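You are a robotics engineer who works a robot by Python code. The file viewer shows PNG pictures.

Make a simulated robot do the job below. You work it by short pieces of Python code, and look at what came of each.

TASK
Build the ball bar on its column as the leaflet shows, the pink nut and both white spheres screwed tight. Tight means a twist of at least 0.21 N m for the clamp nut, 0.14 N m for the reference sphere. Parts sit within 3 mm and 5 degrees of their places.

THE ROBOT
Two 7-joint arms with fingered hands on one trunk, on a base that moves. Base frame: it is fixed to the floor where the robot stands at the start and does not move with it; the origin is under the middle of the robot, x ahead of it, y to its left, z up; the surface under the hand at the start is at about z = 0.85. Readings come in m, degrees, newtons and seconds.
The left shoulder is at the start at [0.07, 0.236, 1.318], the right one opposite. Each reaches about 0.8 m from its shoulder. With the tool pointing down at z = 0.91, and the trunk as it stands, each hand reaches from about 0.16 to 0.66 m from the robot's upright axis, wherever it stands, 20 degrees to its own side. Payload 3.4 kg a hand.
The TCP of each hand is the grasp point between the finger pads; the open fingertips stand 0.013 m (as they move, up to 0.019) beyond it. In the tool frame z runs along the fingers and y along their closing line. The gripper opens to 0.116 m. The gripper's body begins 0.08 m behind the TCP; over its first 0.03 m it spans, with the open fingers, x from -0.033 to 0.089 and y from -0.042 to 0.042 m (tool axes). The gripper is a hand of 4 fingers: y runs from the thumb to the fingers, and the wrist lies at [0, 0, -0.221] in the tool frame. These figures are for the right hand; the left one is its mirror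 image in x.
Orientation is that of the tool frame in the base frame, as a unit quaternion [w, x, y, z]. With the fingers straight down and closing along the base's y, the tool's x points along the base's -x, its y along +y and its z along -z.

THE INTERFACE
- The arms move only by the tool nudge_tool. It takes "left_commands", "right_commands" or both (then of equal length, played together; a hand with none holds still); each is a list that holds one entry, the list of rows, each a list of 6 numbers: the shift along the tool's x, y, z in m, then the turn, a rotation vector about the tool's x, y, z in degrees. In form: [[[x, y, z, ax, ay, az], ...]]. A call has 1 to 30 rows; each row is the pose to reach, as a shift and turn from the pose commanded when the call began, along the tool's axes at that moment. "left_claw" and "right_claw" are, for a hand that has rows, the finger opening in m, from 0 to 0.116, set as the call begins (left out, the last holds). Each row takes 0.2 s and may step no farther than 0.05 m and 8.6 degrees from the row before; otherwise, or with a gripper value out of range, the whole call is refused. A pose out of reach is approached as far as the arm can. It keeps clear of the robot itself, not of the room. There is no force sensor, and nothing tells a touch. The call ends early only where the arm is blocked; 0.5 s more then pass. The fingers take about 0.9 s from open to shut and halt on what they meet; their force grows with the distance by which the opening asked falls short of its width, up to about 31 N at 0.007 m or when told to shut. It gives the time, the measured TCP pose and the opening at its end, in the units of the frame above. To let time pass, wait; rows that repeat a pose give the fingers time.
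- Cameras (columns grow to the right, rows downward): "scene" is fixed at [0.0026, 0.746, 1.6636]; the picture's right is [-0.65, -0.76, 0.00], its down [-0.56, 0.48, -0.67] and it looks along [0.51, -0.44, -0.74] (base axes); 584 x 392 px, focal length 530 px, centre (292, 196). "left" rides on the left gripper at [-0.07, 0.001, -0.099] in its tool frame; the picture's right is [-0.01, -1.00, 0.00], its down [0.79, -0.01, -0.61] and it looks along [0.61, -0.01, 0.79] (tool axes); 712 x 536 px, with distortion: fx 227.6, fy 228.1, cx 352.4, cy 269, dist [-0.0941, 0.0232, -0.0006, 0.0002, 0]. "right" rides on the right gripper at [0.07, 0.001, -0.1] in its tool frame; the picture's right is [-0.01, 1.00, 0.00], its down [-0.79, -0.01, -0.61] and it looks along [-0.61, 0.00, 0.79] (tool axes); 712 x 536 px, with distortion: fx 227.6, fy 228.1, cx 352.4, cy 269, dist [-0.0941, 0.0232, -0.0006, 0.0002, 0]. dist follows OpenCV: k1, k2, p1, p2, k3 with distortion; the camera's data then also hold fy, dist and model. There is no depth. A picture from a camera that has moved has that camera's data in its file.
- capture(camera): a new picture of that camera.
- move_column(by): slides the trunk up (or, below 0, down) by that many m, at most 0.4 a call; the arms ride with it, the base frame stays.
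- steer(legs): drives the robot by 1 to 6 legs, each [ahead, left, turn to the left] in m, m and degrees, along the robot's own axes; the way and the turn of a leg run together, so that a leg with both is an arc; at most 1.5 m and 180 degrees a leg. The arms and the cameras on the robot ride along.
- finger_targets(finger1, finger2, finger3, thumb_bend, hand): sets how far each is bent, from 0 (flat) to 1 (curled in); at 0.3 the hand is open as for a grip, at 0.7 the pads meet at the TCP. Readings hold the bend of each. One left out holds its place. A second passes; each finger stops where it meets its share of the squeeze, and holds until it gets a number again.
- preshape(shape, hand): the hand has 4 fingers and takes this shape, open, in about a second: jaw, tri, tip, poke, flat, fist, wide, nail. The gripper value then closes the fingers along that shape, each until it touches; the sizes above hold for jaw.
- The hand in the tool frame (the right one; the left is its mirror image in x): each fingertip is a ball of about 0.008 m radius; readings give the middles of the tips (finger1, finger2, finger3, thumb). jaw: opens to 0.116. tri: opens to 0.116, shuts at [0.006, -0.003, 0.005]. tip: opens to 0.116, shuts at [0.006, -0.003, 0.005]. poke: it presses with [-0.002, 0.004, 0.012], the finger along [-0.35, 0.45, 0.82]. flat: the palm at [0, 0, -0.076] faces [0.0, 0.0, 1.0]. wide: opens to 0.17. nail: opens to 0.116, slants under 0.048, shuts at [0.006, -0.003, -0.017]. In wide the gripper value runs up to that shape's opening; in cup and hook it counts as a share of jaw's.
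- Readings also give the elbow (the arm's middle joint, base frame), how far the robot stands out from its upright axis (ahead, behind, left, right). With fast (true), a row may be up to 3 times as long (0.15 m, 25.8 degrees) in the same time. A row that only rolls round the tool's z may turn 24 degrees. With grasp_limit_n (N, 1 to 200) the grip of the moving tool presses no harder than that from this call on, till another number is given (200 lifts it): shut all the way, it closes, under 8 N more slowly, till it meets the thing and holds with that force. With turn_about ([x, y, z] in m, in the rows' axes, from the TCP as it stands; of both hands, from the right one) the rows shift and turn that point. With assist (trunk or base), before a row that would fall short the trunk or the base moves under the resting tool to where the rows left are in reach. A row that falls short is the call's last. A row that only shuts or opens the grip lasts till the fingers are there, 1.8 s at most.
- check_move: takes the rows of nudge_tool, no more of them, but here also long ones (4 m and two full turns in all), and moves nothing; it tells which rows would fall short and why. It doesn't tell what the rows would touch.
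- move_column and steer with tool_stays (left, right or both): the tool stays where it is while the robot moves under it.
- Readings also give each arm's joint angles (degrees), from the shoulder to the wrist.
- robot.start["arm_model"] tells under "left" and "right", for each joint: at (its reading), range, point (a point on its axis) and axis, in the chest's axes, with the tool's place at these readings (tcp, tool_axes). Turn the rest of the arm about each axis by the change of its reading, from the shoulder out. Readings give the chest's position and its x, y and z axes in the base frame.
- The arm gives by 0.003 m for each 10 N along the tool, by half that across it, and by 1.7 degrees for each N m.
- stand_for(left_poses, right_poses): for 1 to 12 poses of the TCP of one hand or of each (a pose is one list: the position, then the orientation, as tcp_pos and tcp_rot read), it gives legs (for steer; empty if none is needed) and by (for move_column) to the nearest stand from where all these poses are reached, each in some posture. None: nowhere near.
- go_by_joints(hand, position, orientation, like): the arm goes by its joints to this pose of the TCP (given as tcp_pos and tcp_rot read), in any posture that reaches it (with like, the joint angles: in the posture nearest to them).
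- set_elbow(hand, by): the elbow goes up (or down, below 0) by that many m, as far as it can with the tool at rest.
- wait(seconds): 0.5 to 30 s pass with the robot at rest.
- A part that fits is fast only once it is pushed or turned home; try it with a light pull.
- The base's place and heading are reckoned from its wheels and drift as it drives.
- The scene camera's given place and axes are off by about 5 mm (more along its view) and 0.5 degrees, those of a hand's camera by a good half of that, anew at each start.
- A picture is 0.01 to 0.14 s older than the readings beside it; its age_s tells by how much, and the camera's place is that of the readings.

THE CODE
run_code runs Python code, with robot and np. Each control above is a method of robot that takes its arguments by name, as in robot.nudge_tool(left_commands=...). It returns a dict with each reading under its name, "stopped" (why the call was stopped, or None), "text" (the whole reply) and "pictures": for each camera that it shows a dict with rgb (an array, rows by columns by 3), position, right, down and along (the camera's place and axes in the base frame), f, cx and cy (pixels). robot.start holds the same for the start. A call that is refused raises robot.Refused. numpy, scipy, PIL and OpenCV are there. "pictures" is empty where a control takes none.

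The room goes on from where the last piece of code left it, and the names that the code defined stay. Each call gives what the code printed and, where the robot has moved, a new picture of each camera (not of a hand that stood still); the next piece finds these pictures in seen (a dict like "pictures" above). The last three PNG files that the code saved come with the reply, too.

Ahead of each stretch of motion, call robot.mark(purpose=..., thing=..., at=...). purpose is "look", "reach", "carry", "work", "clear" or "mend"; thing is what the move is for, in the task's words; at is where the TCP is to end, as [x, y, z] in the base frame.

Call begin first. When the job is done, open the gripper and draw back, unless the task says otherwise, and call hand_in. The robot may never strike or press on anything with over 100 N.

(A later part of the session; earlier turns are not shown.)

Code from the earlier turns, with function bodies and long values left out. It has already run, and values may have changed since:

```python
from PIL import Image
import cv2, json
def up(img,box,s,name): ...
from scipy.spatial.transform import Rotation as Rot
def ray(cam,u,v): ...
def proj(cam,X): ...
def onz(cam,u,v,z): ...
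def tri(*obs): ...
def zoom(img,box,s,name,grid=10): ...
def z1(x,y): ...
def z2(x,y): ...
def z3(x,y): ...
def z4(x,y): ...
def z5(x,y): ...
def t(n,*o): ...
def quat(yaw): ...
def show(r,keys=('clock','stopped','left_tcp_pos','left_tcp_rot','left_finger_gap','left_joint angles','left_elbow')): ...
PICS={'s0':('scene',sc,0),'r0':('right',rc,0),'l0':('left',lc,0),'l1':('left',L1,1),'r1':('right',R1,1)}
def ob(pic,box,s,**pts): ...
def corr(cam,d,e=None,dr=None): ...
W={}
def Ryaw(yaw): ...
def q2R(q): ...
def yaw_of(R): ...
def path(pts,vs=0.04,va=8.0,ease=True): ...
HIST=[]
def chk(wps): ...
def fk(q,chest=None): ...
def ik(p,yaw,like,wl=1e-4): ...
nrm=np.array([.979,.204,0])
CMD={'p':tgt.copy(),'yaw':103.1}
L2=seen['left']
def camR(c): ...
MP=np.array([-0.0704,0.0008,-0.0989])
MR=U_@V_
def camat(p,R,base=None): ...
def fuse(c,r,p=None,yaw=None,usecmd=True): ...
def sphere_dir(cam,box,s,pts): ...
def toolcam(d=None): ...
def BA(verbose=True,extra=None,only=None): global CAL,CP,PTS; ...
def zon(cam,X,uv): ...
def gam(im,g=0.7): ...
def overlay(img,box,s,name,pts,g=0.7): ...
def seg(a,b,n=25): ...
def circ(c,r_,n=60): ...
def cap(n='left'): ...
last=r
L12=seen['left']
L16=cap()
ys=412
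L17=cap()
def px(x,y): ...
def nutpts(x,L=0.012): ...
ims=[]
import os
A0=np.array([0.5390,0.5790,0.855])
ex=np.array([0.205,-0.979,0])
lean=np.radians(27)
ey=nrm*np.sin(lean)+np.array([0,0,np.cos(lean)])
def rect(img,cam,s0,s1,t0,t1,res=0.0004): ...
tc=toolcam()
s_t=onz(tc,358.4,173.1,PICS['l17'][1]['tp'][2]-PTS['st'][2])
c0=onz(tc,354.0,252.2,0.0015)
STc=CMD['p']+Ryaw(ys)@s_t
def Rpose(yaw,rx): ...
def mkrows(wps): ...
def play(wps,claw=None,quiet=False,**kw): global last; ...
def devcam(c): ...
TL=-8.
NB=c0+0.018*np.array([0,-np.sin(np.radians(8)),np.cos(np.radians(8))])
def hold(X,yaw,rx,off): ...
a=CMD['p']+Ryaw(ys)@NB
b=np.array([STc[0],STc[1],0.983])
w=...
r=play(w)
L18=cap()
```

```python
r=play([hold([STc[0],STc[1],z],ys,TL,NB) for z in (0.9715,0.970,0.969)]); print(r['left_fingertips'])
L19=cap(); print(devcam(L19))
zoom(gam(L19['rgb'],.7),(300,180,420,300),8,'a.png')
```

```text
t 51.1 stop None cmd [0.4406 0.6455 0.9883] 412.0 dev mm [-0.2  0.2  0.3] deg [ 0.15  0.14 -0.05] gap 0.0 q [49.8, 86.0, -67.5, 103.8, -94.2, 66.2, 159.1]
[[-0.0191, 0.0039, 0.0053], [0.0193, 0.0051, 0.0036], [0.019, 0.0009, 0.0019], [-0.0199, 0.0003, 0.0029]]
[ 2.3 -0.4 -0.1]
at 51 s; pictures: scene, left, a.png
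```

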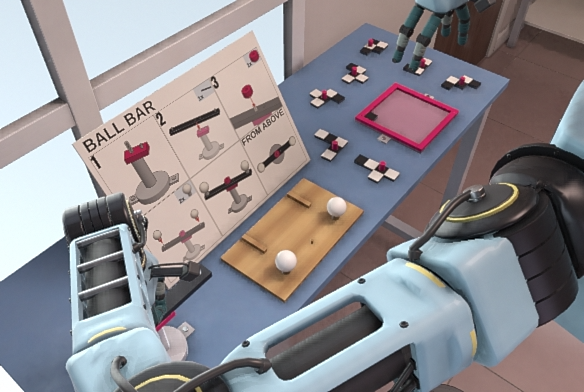

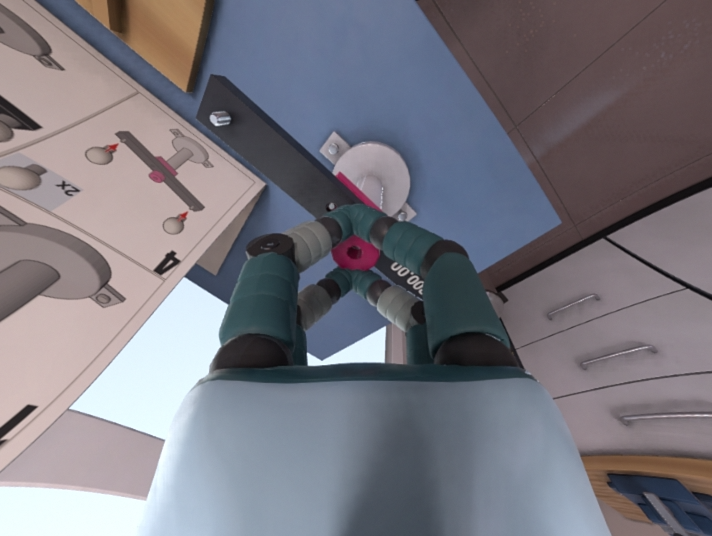

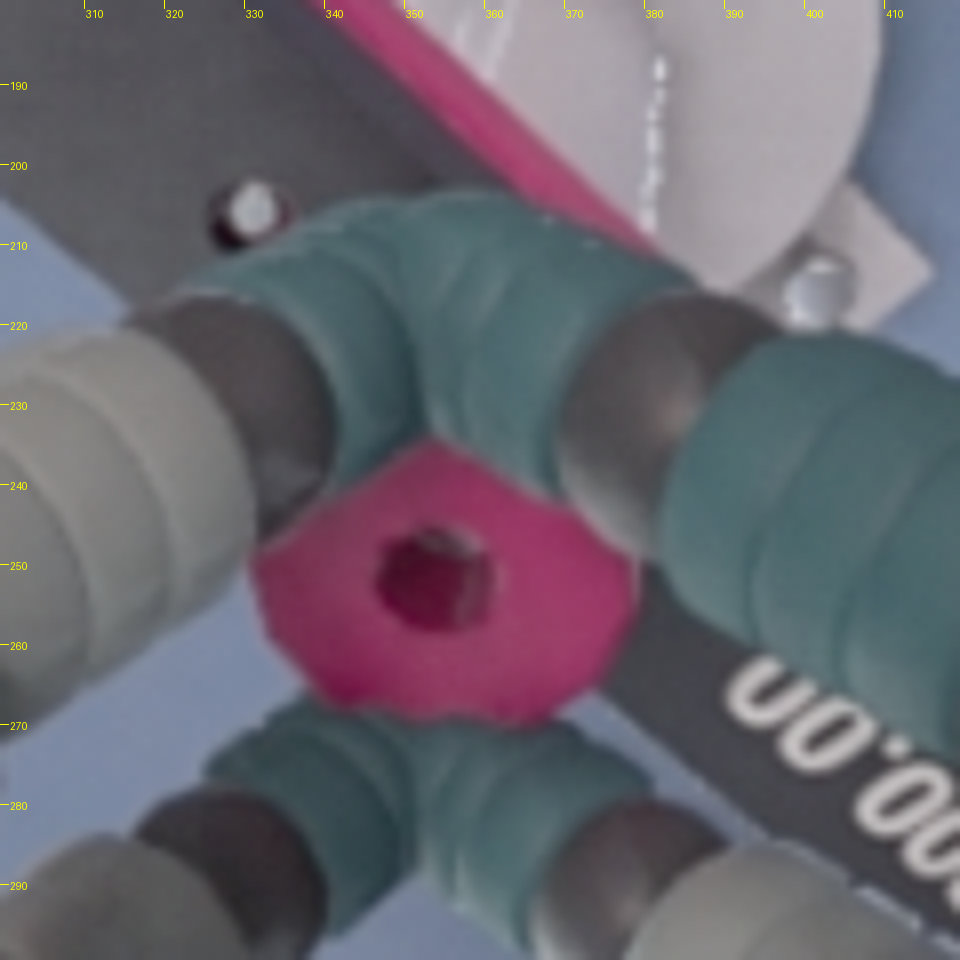

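```python
r=play([hold([STc[0],STc[1],z],ys,TL,NB) for z in (0.9675,0.966,0.965)]); print(r['left_fingertips'])
L20=cap(); print(devcam(L20))
zoom(gam(L20['rgb'],.7),(300,180,420,300),8,'a.png')
```

```text
t 52.2 stop None cmd [0.4406 0.6455 0.9843] 412.0 dev mm [0.7 0.6 0.1] deg [ 0.05  0.09 -0.05] gap 0.0 q [49.5, 85.8, -67.7, 103.5, -94.3, 65.7, 159.0]
[[-0.0187, 0.0051, 0.0052], [0.0184, 0.0066, 0.0044], [0.0188, 0.0011, 0.0014], [-0.0199, 0.0003, 0.0029]]
[ 0.8  0.2 -0.9]
at 52 s; pictures: scene, left, a.png
```

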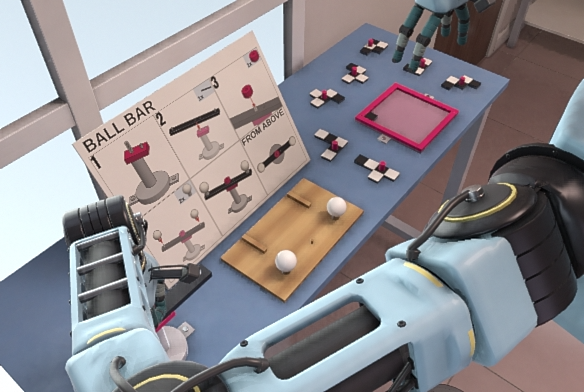

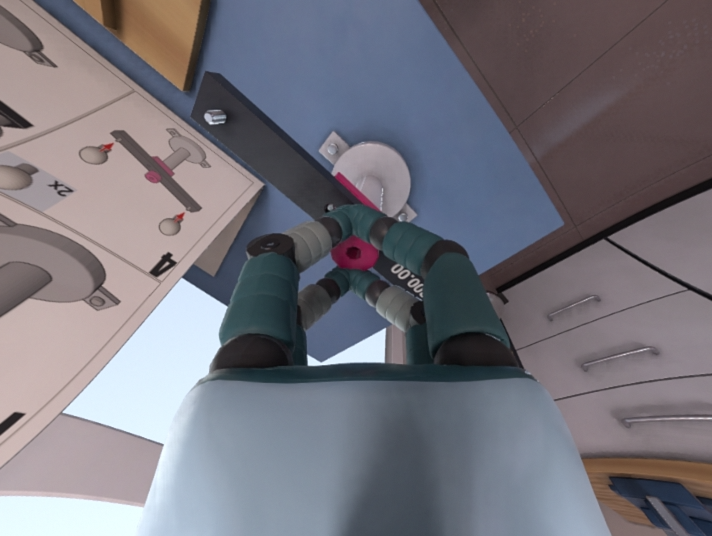

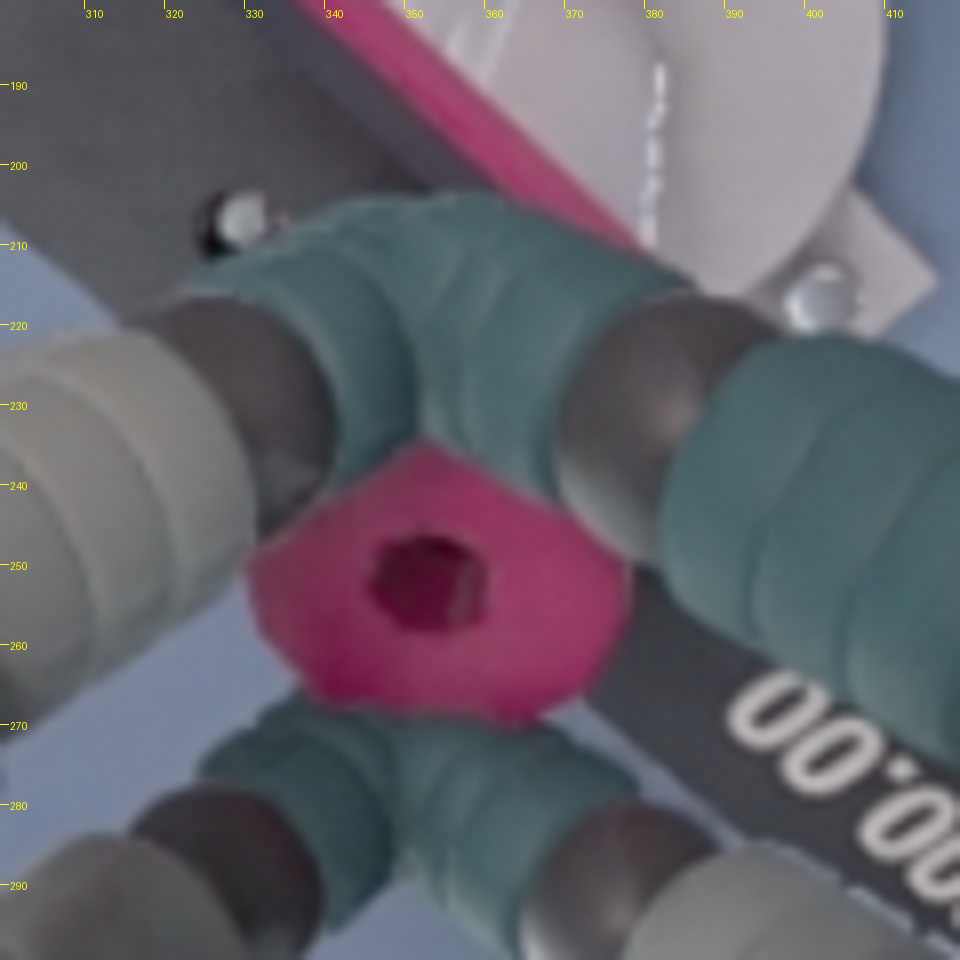

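```python
r=play([hold([STc[0],STc[1],z],ys,TL,NB) for z in (0.9635,0.962)]); print(r['left_fingertips'])
L21=cap(); print(devcam(L21))
zoom(gam(L21['rgb'],.6),(300,180,420,300),8,'a.png')
```

```text
t 53.0 stop None cmd [0.4406 0.6455 0.9813] 412.0 dev mm [-0.3  0.5  2.2] deg [ 0.2   0.04 -0.04] gap 0.0 q [49.4, 85.5, -67.7, 103.1, -94.3, 65.6, 158.9]
[[-0.0187, 0.0051, 0.0052], [0.0184, 0.0066, 0.0044], [0.0188, 0.0011, 0.0014], [-0.0199, 0.0003, 0.0029]]
[ 2.  -0.7  2.2]
at 53 s; pictures: scene, a.png
```

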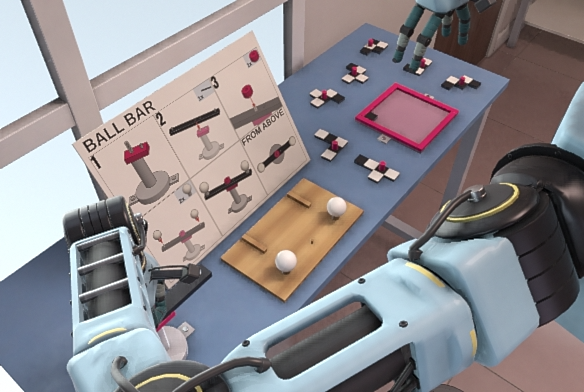

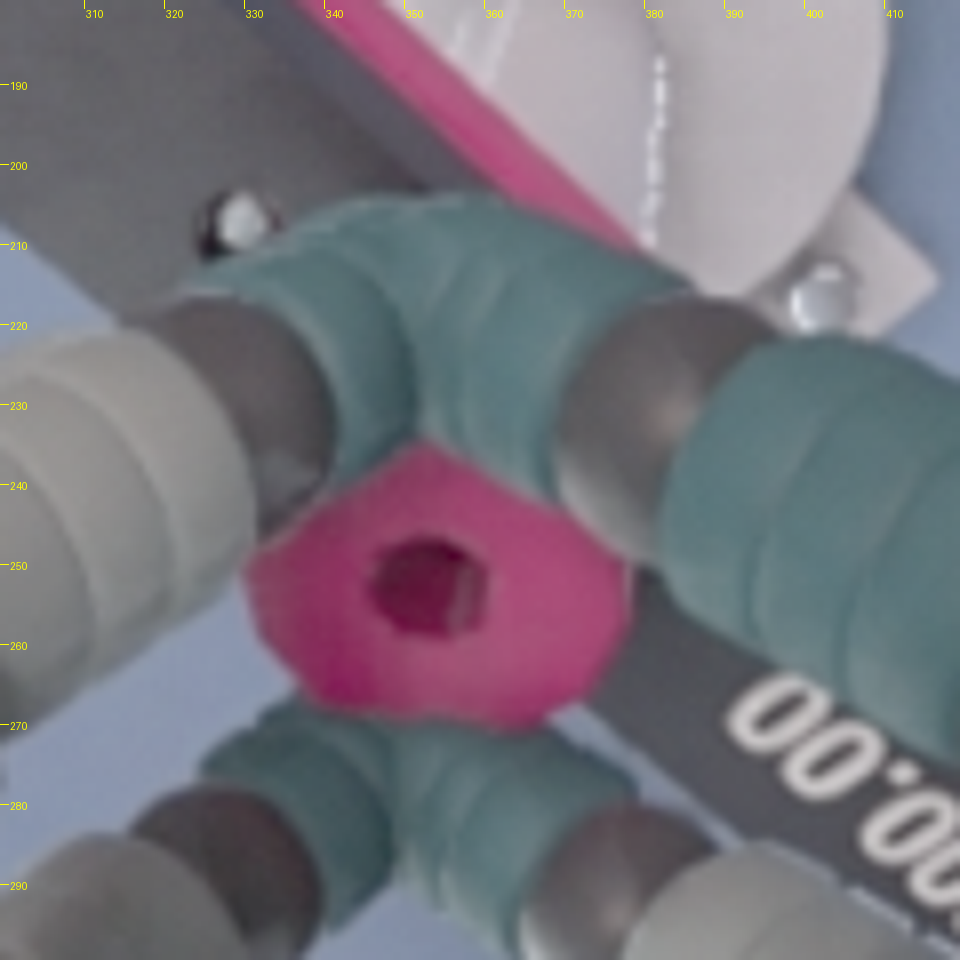

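```python
NB2=NB+np.array([0,0.0005,0]); X0=CMD['p']+Rpose(ys,TL)@NB2; print(X0)
robot.mark(purpose='work',thing='pink clamp nut',at=[float(X0[0]),float(X0[1]),0.98])
angs=np.r_[4,np.arange(12,161,8.2)]
w=[hold(X0-[0,0,0.00125*a/360],ys-a,TL,NB2) for a in angs]
print(robot.check_move(left_commands=[mkrows(w)])['text'])
r=play(w); print(r['left_fingertips'])
L22=cap(); print(devcam(L22))
zoom(gam(L22['rgb'],.6),(300,180,420,300),8,'a.png')
```

```text
[0.4428 0.6445 0.9621]
every row is in reach
left fingertips at the last pose, as now bent (base frame): [[0.446, 0.664, 0.976], [0.433, 0.628, 0.978], [0.438, 0.627, 0.98], [0.451, 0.664, 0.979]]
t 57.6 stop None cmd [0.4451 0.6444 0.9807] 252.4 dev mm [-1.3 -1.5  1.8] deg [-0.06  0.05  0.31] gap 0.0 q [58.1, 72.6, -71.6, 93.1, -99.6, 86.4, 2.5]
[[-0.0187, 0.0051, 0.0052], [0.0184, 0.0066, 0.0044], [0.0188, 0.0011, 0.0014], [-0.0196, 0.0001, 0.0012]]
[ 1.4 -1.7  1. ]
at 58 s; pictures: scene, left, a.png
```

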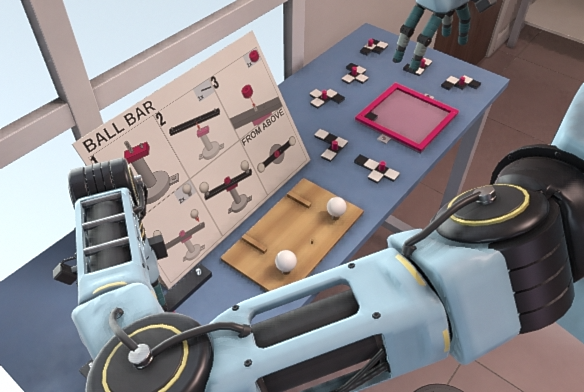

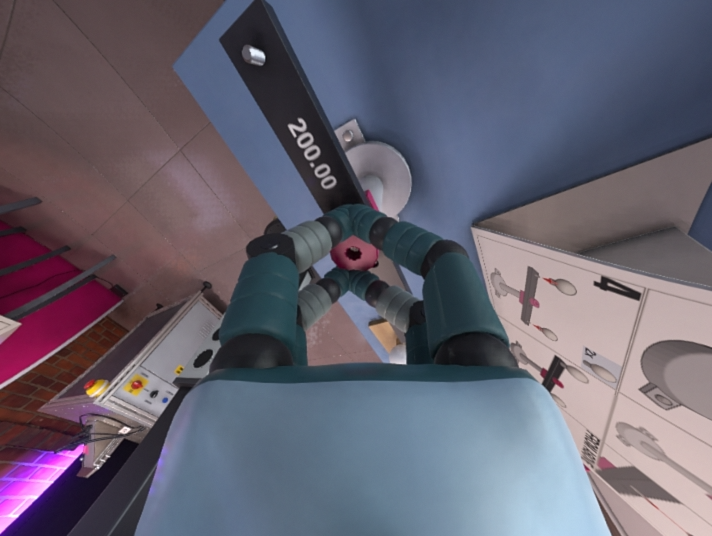

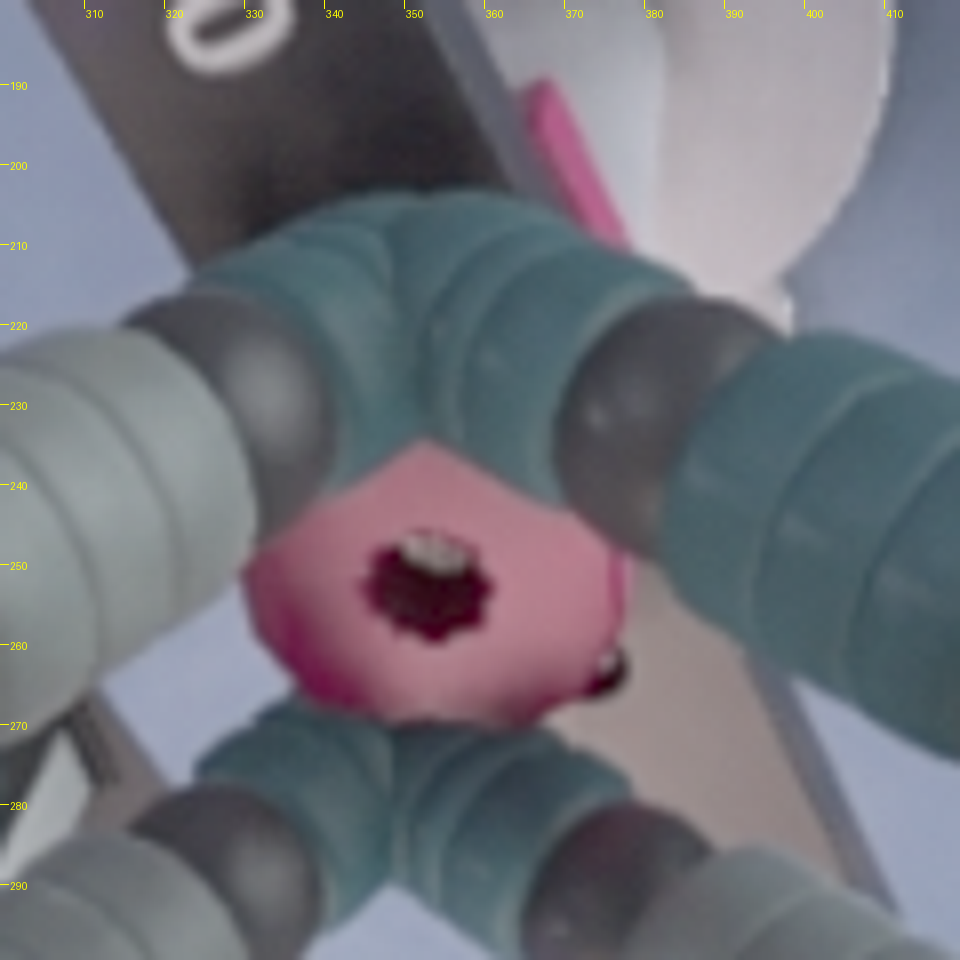

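```python
a0=ys-CMD['yaw']
X1=X0+[-0.0003,-0.0006,0]
angs=np.r_[np.arange(a0+8.2,a0+160,8.2),a0+160]
w=[hold(X1-[0,0,0.0015*a/360],ys-a,TL,NB2) for a in angs]
print(robot.check_move(left_commands=[mkrows(w)])['text'])
r=play(w); print(r['left_fingertips'])
L23=cap(); print(devcam(L23))
zoom(gam(L23['rgb'],.6),(300,180,420,300),8,'a.png')
```

```text
every row is in reach
left fingertips at the last pose, as now bent (base frame): [[0.447, 0.624, 0.976], [0.446, 0.662, 0.977], [0.441, 0.662, 0.979], [0.441, 0.623, 0.979]]
t 62.1 stop None cmd [0.4402 0.6432 0.9799] 92.4 dev mm [0.6 2.1 1.8] deg [-0.01 -0.44  0.2 ] gap 0.0 q [53.3, 86.2, -72.6, 107.9, -102.4, 64.9, -153.4]
[[-0.0187, 0.0051, 0.0052], [0.0184, 0.0066, 0.0044], [0.0188, 0.0011, 0.0014], [-0.0196, 0.0001, 0.0012]]
[2.  2.  1.8]
at 62 s; pictures: scene, left, a.png
```

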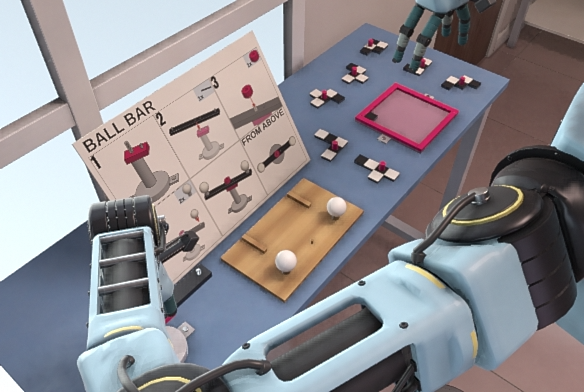

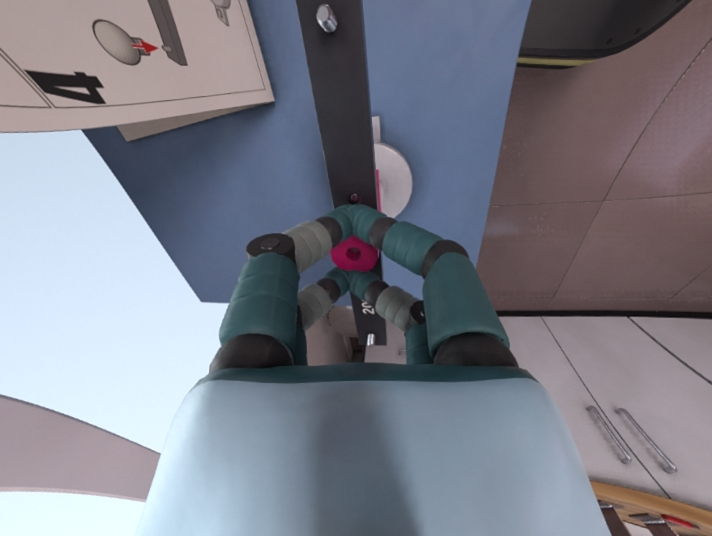

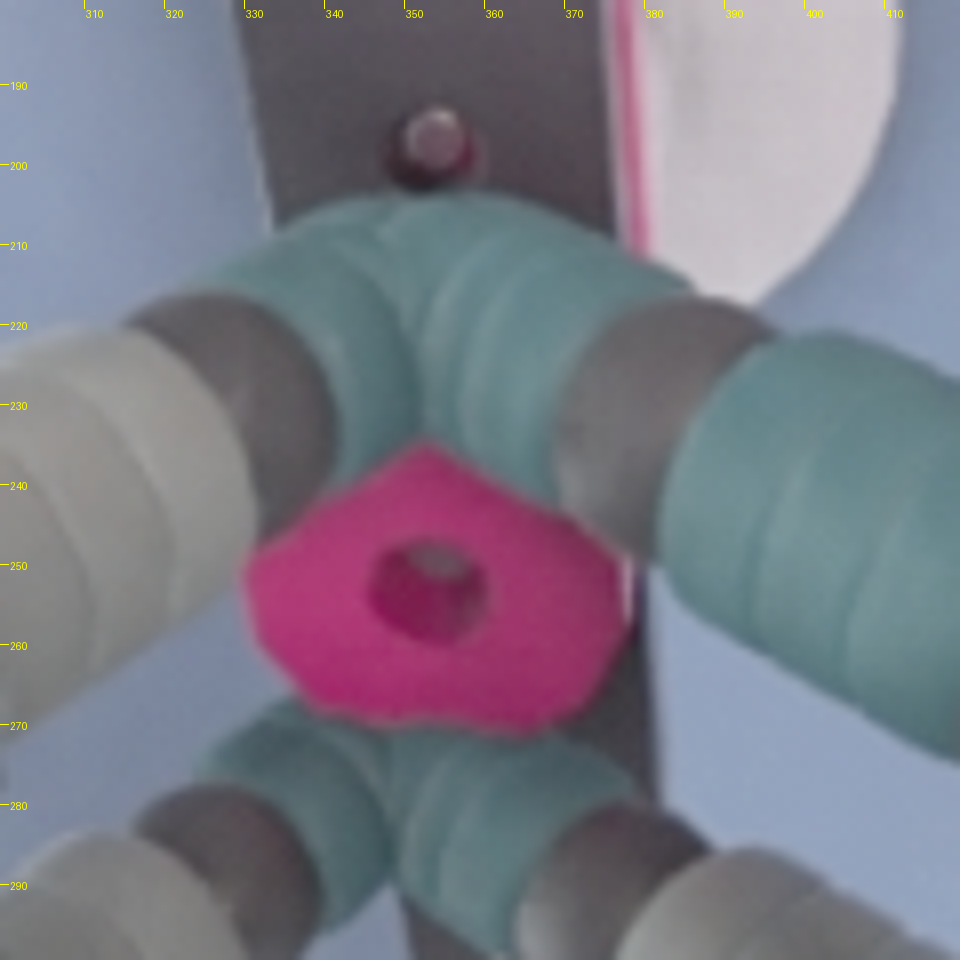

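```python
C=np.array([0.4425,0.6446]); y_=CMD['yaw']
robot.mark(purpose='work',thing='pink clamp nut',at=[float(C[0]),float(C[1]),0.9785])
w=[[*CMD['p'][:2],0.9815,y_,TL],[*CMD['p'][:2],0.9815,y_,TL],[*C,0.979,y_+2,0]]
r=play(w,claw=0.03,quiet=True)
def roll(y1,z1=None,step=23.5,c=None):
    y0_=CMD['yaw']; z0=CMD['p'][2]; z1=z0 if z1 is None else z1; c=CMD['p'][:2] if c is None else c
    n=int(np.ceil(abs(y1-y0_)/step+1)); wt=np.ones(n); 
    if n>=3: wt[0]=wt[-1]=.5
    s=np.cumsum(wt)/wt.sum()
    return np.array([[*(CMD['p'][:2]+(np.array(c)-CMD['p'][:2])*k),z0+(z1-z0)*k,y0_+(y1-y0_)*k] for k in s])
w=roll(415); print(len(w))
r=play(w); print(r['left_fingertips'])
L24=cap(); print(devcam(L24))
zoom(gam(L24['rgb'],.6),(300,180,420,300),8,'a.png')
```

```text
15
t 67.1 stop None cmd [0.4425 0.6446 0.979 ] 415.0 dev mm [ 0.1  1.1 -0.7] deg [-0.15  0.05  0.18] gap 0.0316 q [52.5, 79.3, -68.4, 99.9, -99.4, 76.0, 165.5]
[[-0.0194, 0.023, 0.0039], [0.0197, 0.0233, 0.0061], [0.0187, -0.0233, 0.0038], [-0.0179, -0.0227, 0.0047]]
[ 0.5  0.6 -0.8]
at 67 s; pictures: scene, left, a.png
```

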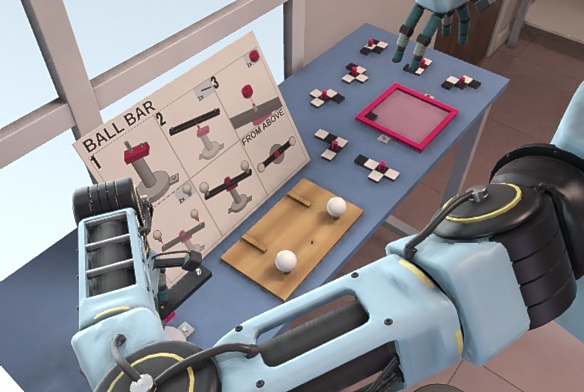

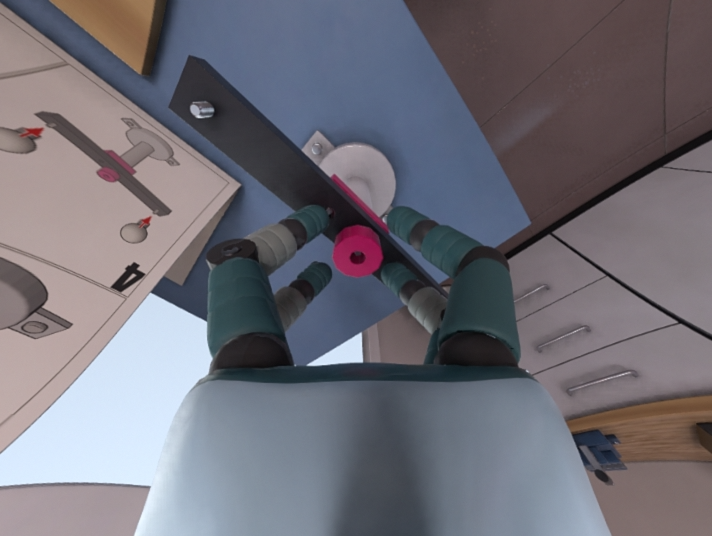

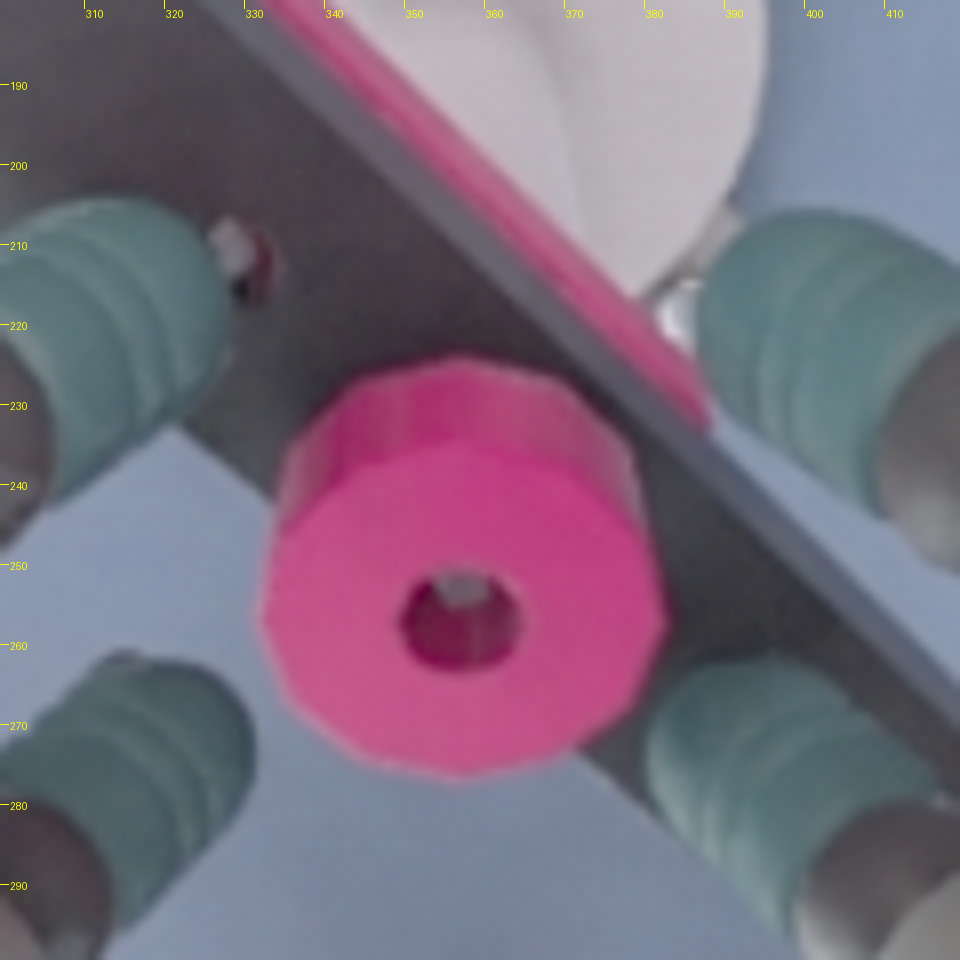

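```python
def zp(x,y,box=(300,180),s=8): return (box[0]+x/s-.5,box[1]+y/s-.5)
PICS['l24']=('left',fuse(L24,last),1); c=corr(PICS['l24'][1],CAL['left']); print(PICS['l24'][1]['tp'])
print('top on stud axis',zon(c,PTS['st'],zp(461,622)))
for z in (-0.004,-0.003,-0.002,-0.001,0):
    cc=onz(tc,*zp(461,622),z); e=onz(tc,*zp(461,443),z)
    print(z,cc,np.linalg.norm(onz(tc,*zp(258,620),z)-onz(tc,*zp(667,622),z)),np.linalg.norm(e-cc),np.linalg.norm(onz(tc,*zp(461,781),z)-cc),zon(tc,e,zp(461,355))[2]-z)
```

```text
[0.4428 0.6452 0.9785]
top on stud axis [0.4426 0.645  0.9833]
-0.004 [ 0.0003 -0.0001 -0.004 ] 0.028148122896862228 0.013905877924948901 0.014116741129189272 0.012606567585964814
-0.003 [ 0.001  -0.0001 -0.003 ] 0.02842041585521647 0.014040397468314937 0.014253300473429474 0.012728518154223056
-0.002 [ 0.0017 -0.0001 -0.002 ] 0.028692708813570715 0.014174917011680986 0.014389859817669689 0.012850468722481313
-0.001 [ 0.0023 -0.0002 -0.001 ] 0.02896500177192496 0.014309436555047043 0.014526419161909877 0.012972419290739529
0 [ 0.003  -0.0002 -0.    ] 0.0292372947302792 0.014443956098413077 0.014662978506150079 0.01309436985899777
at 67 s; pictures: none, as the robot has not moved
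```

```python
r=play([[*C,0.979,415]],claw=0.0); print(r['left_fingertips'])
L25=cap(); zoom(gam(L25['rgb'],.6),(300,180,420,300),8,'a.png')
w=np.vstack([[[*C,0.978,415]]])
r=play(w,quiet=True)
r=play(roll(88,0.9765,step=20)); print(r['left_fingertips'])
L26=cap(); print(devcam(L26))
zoom(gam(L26['rgb'],.6),(300,180,420,300),8,'b.png')
```

```text
t 70.3 stop None cmd [0.4425 0.6446 0.979 ] 415.0 dev mm [ 0.4 -0.7 -0.1] deg [-0.15  0.05  0.03] gap 0.0009 q [52.4, 79.5, -68.5, 100.1, -99.3, 75.9, 165.5]
[[-0.0188, 0.0019, 0.0019], [0.0189, 0.0041, 0.0041], [0.0195, -0.0022, 0.0008], [-0.0196, -0.0033, 0.0025]]
t 75.4 stop None cmd [0.4425 0.6446 0.9765] 88.0 dev mm [-0.4  0.5  1.1] deg [-0.16 -0.16  0.22] gap 0.0013 q [54.6, 79.5, -71.6, 99.7, -99.1, 74.5, -161.5]
[[-0.018, 0.0043, 0.0029], [0.0189, 0.0041, 0.0041], [0.0193, -0.0014, -0.0007], [-0.02, -0.0023, 0.0005]]
[0.8 0.6 1.4]
at 75 s; pictures: scene, left, a.png, b.png
```

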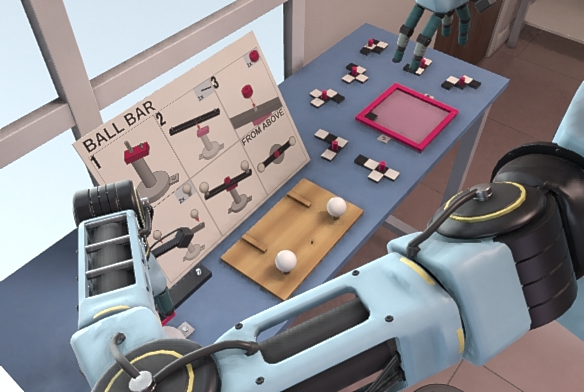

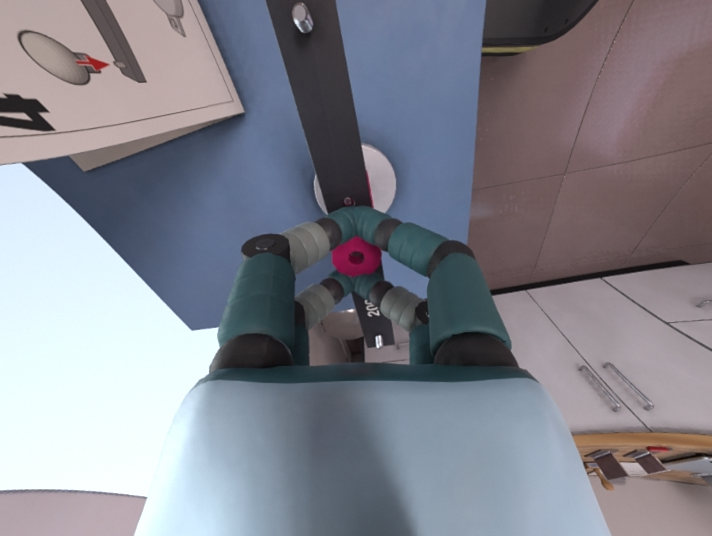

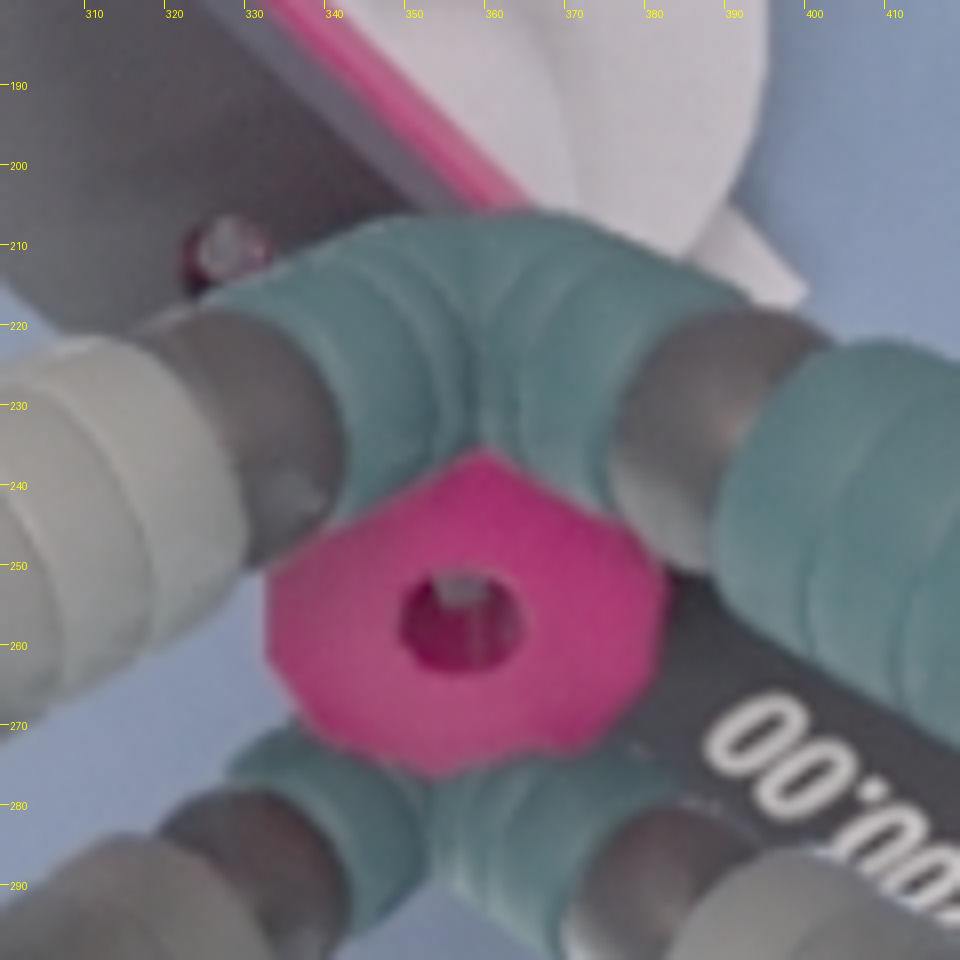

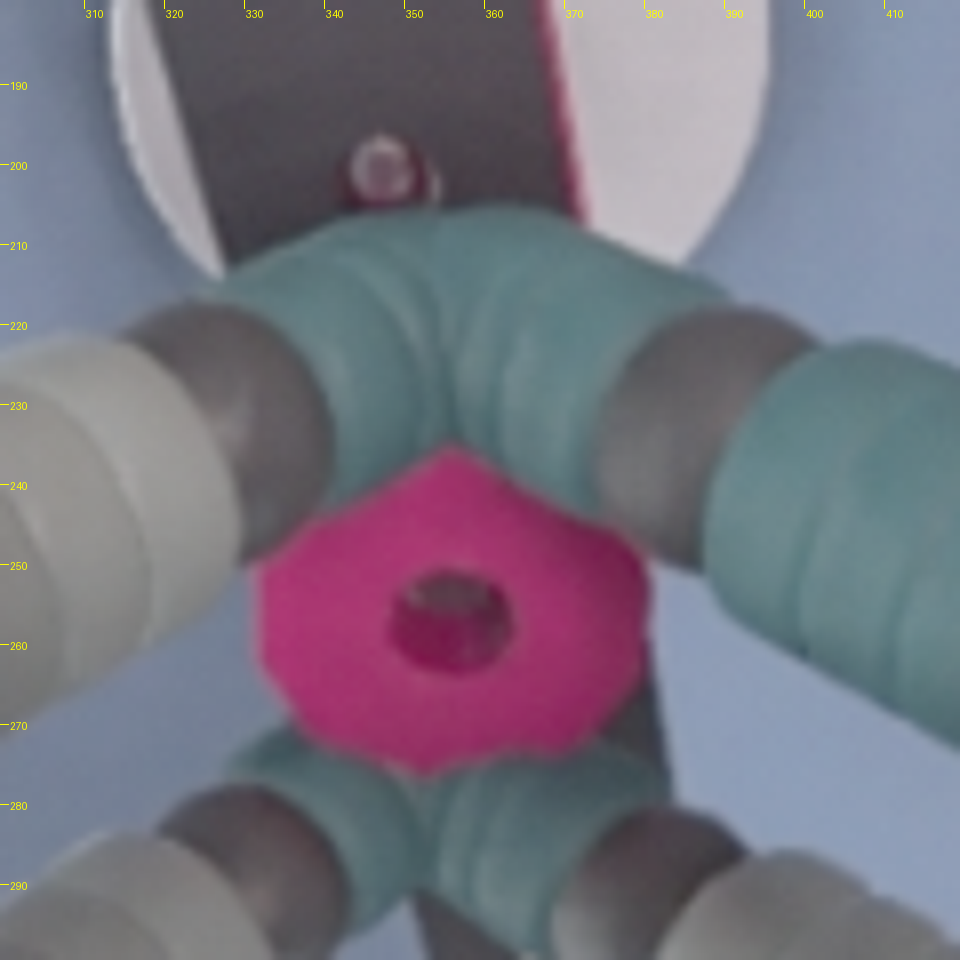

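```python
def rewind(y1,z1,op,quiet=True,up=0.001):
    p=CMD['p'].copy(); y=CMD['yaw']
    pre=[[p[0],p[1],p[2]+up/2,y],[p[0],p[1],p[2]+up,y]]
    sv=CMD['p'].copy(); CMD['p']=np.array(pre[-1][:3]); w=roll(y1,z1); CMD['p']=sv
    return play(np.vstack([pre,w]),claw=op,quiet=quiet)
def stroke(y1,dz,push=0.001,step=22,wait=4,**kw):
    p=CMD['p'].copy(); y=CMD['yaw']
    pre=[[p[0],p[1],p[2]-push*k,y] for k in np.linspace(0,1,wait+1)[1:]**3]
    sv=CMD['p'].copy(); CMD['p']=np.array(pre[-1][:3]); w=roll(y1,p[2]-push-dz,step=step); CMD['p']=sv
    return play(np.vstack([pre,w]),claw=0.0,**kw)
def strip(Ls,name='a.png',box=(320,215,395,290),s=6,g=.6):
    ims=[np.array(Image.fromarray(gam(L['rgb'],g)).crop(box).resize(((box[2]-box[0])*s,(box[3]-box[1])*s),Image.BICUBIC)) for L in Ls]
    while len(ims)%3: ims.append(ims[0]*0)
    Image.fromarray(np.vstack([np.hstack(ims[i:i+3]) for i in range(0,len(ims),3)])).save(name)
NL=[L24,L26]
for k in range(2):
    rewind(415,0.979,0.03); L=cap(); NL.append(L)
    print('open: nut top',zon(corr(fuse(L,last),CAL['left']),PTS['st'],(357,257))[2],last['left_finger_gap'])
    r=stroke(88,0.0012); print(r['left_fingertips']); L=cap(); NL.append(L); print(devcam(L))
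strip(NL[0::2]+NL[1::2])
```

```text
open: nut top 0.9826125937134499 0.0308
t 85.8 stop None cmd [0.4425 0.6446 0.9768] 88.0 dev mm [-0.6 -0.5  1. ] deg [-0.08 -0.08  0.06] gap 0.0004 q [57.8, 79.7, -75.2, 99.9, -98.7, 74.1, -161.3]
[[-0.0192, 0.0037, 0.0035], [0.0193, 0.0053, 0.0029], [0.0196, 0.0001, 0.0015], [-0.0193, -0.0019, 0.0024]]
[ 1.4 -0.3  0.7]
open: nut top 0.9834758755128703 0.0313
t 96.5 stop None cmd [0.4425 0.6446 0.9768] 88.0 dev mm [-0.9  0.2  1. ] deg [0.09 0.24 0.06] gap 0.001 q [55.6, 79.3, -72.6, 99.6, -99.1, 74.9, -161.4]
[[-0.0189, 0.0038, 0.0024], [0.0189, 0.0063, 0.0029], [0.0188, 0.0003, 0.0005], [-0.0204, -0.0024, 0.0014]]
[ 1.2  1.  -0.3]
at 97 s; pictures: scene, a.png
```

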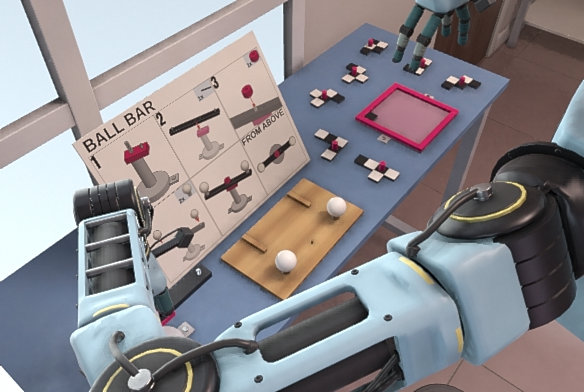

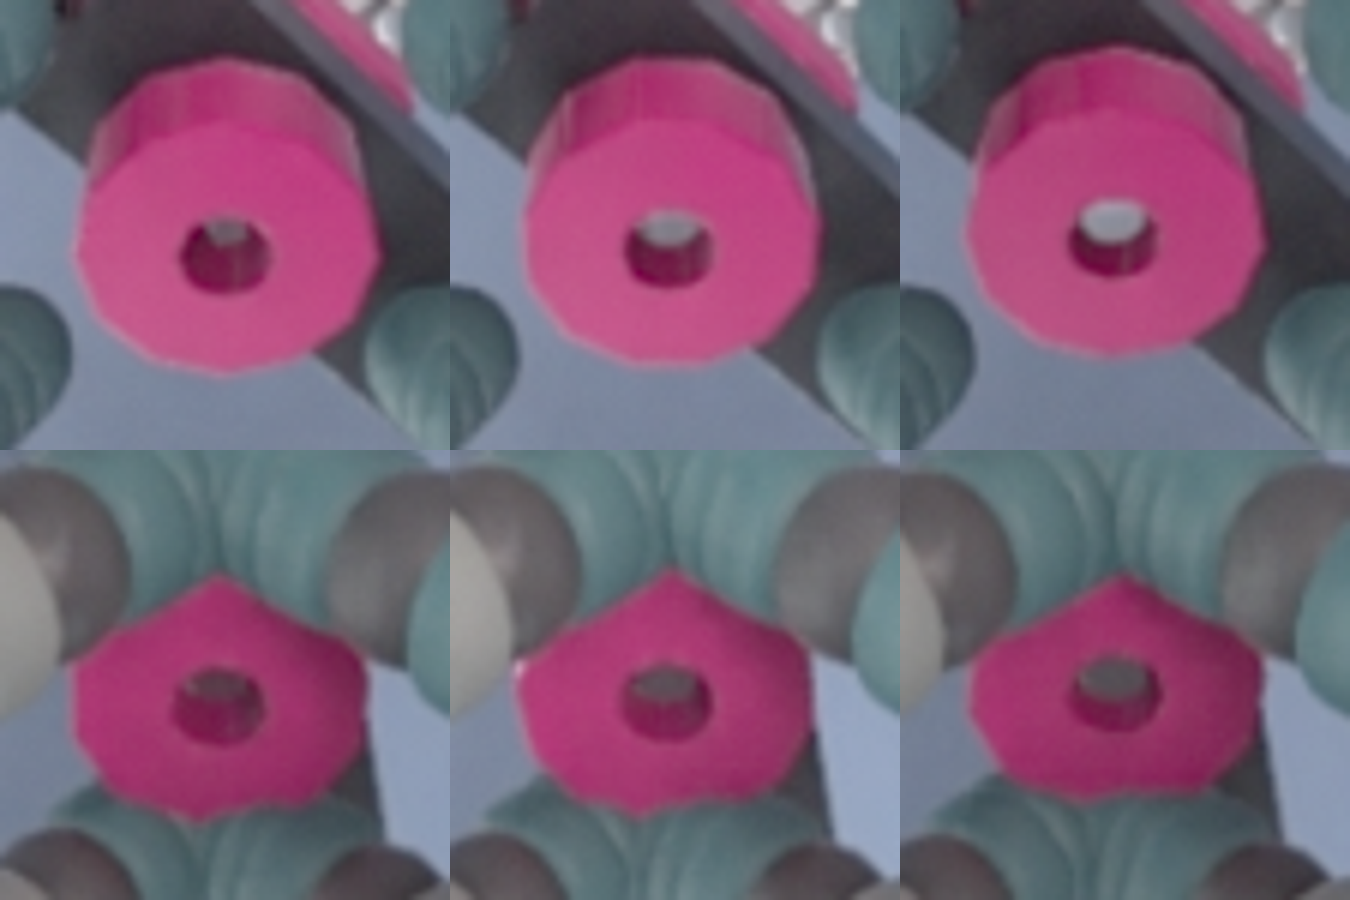

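```python
rewind(415,0.978,0.03); La=cap()
r=stroke(88,0.0012); print(r['left_fingertips']); Lb=cap(); print(devcam(Lb))
strip([NL[-2],La,La,NL[-1],Lb]); NL+=[La,Lb]
```

```text
t 107.0 stop None cmd [0.4425 0.6446 0.9758] 88.0 dev mm [ 3.5 -0.3  1.4] deg [ 0.16 -0.33  0.06] gap 0.0001 q [61.5, 79.6, -78.6, 99.8, -98.3, 74.2, -161.3]
[[-0.0186, 0.0056, 0.0037], [0.0191, 0.0031, 0.0033], [0.0184, -0.0009, 0.0004], [-0.0202, 0.002, 0.0005]]
[4.2 0.5 1.3]
at 107 s; pictures: scene, left, a.png
```

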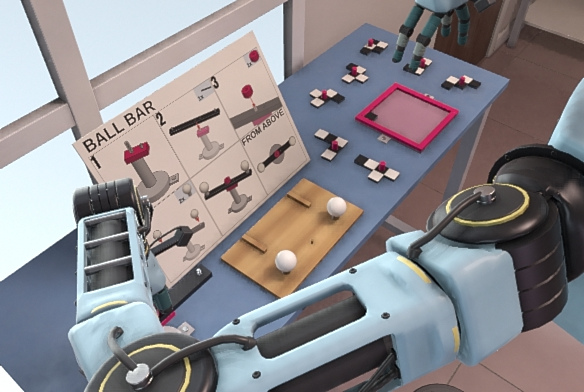

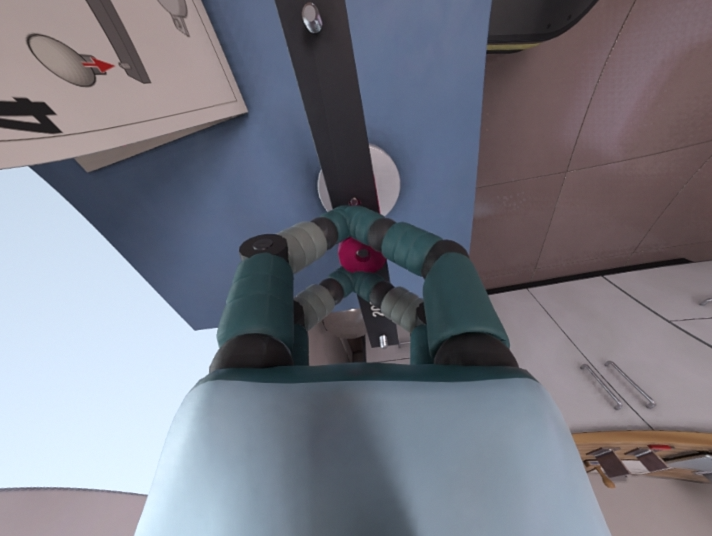

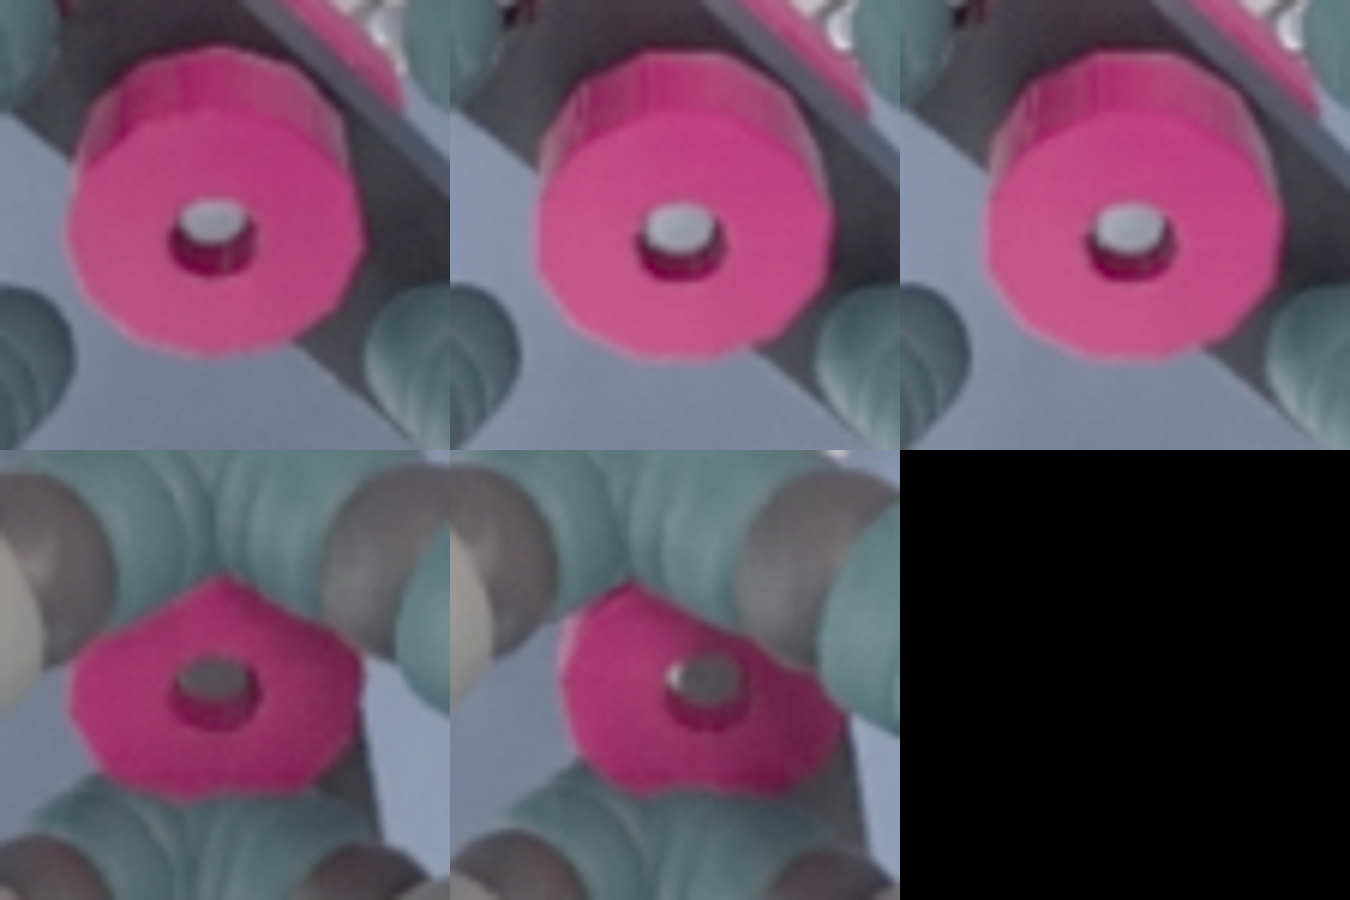

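```python
r=play([[*CMD['p'],88]]*2,claw=0.042); Lc=cap(); print(devcam(Lc))
PO=np.array([-0.0192,0,0]); yt=205
w=[]
n=15
for k in np.cumsum(np.r_[.5,np.ones(n-2),.5])/(n-1):
    y=88+(yt-88)*k; w.append([*(np.array([*C,0.9758+(0.9775-0.9758)*k])-Ryaw(y)@PO*k),y])
r=play(w); Ld=cap(); print(devcam(Ld),r['left_fingertips'])
zoom(gam(Lc['rgb'],.6),(300,180,420,300),8,'b.png')
zoom(gam(Ld['rgb'],.6),(300,170,420,290),8,'a.png')
```

```text
t 108.4 stop None cmd [0.4425 0.6446 0.9758] 88.0 dev mm [ 0.8  0.4 -0.1] deg [ 0.24 -0.09 -0.11] gap 0.0426 q [61.4, 79.7, -78.7, 99.9, -98.3, 74.3, -161.2]
[ 1.1 -0.4  0.7]
t 111.9 stop None cmd [0.4251 0.6365 0.9775] 205.0 dev mm [ 0.  -0.8  0.2] deg [-0.14  0.09  0.07] gap 0.0426 q [56.1, 82.5, -74.0, 104.9, -98.8, 74.0, -42.0]
[ 2.4 -0.9  0.6] [[-0.0182, 0.0285, 0.0052], [0.0187, 0.0292, 0.004], [0.0185, -0.0297, 0.0041], [-0.02, -0.0284, 0.0052]]
at 112 s; pictures: scene, left, b.png, a.png
```

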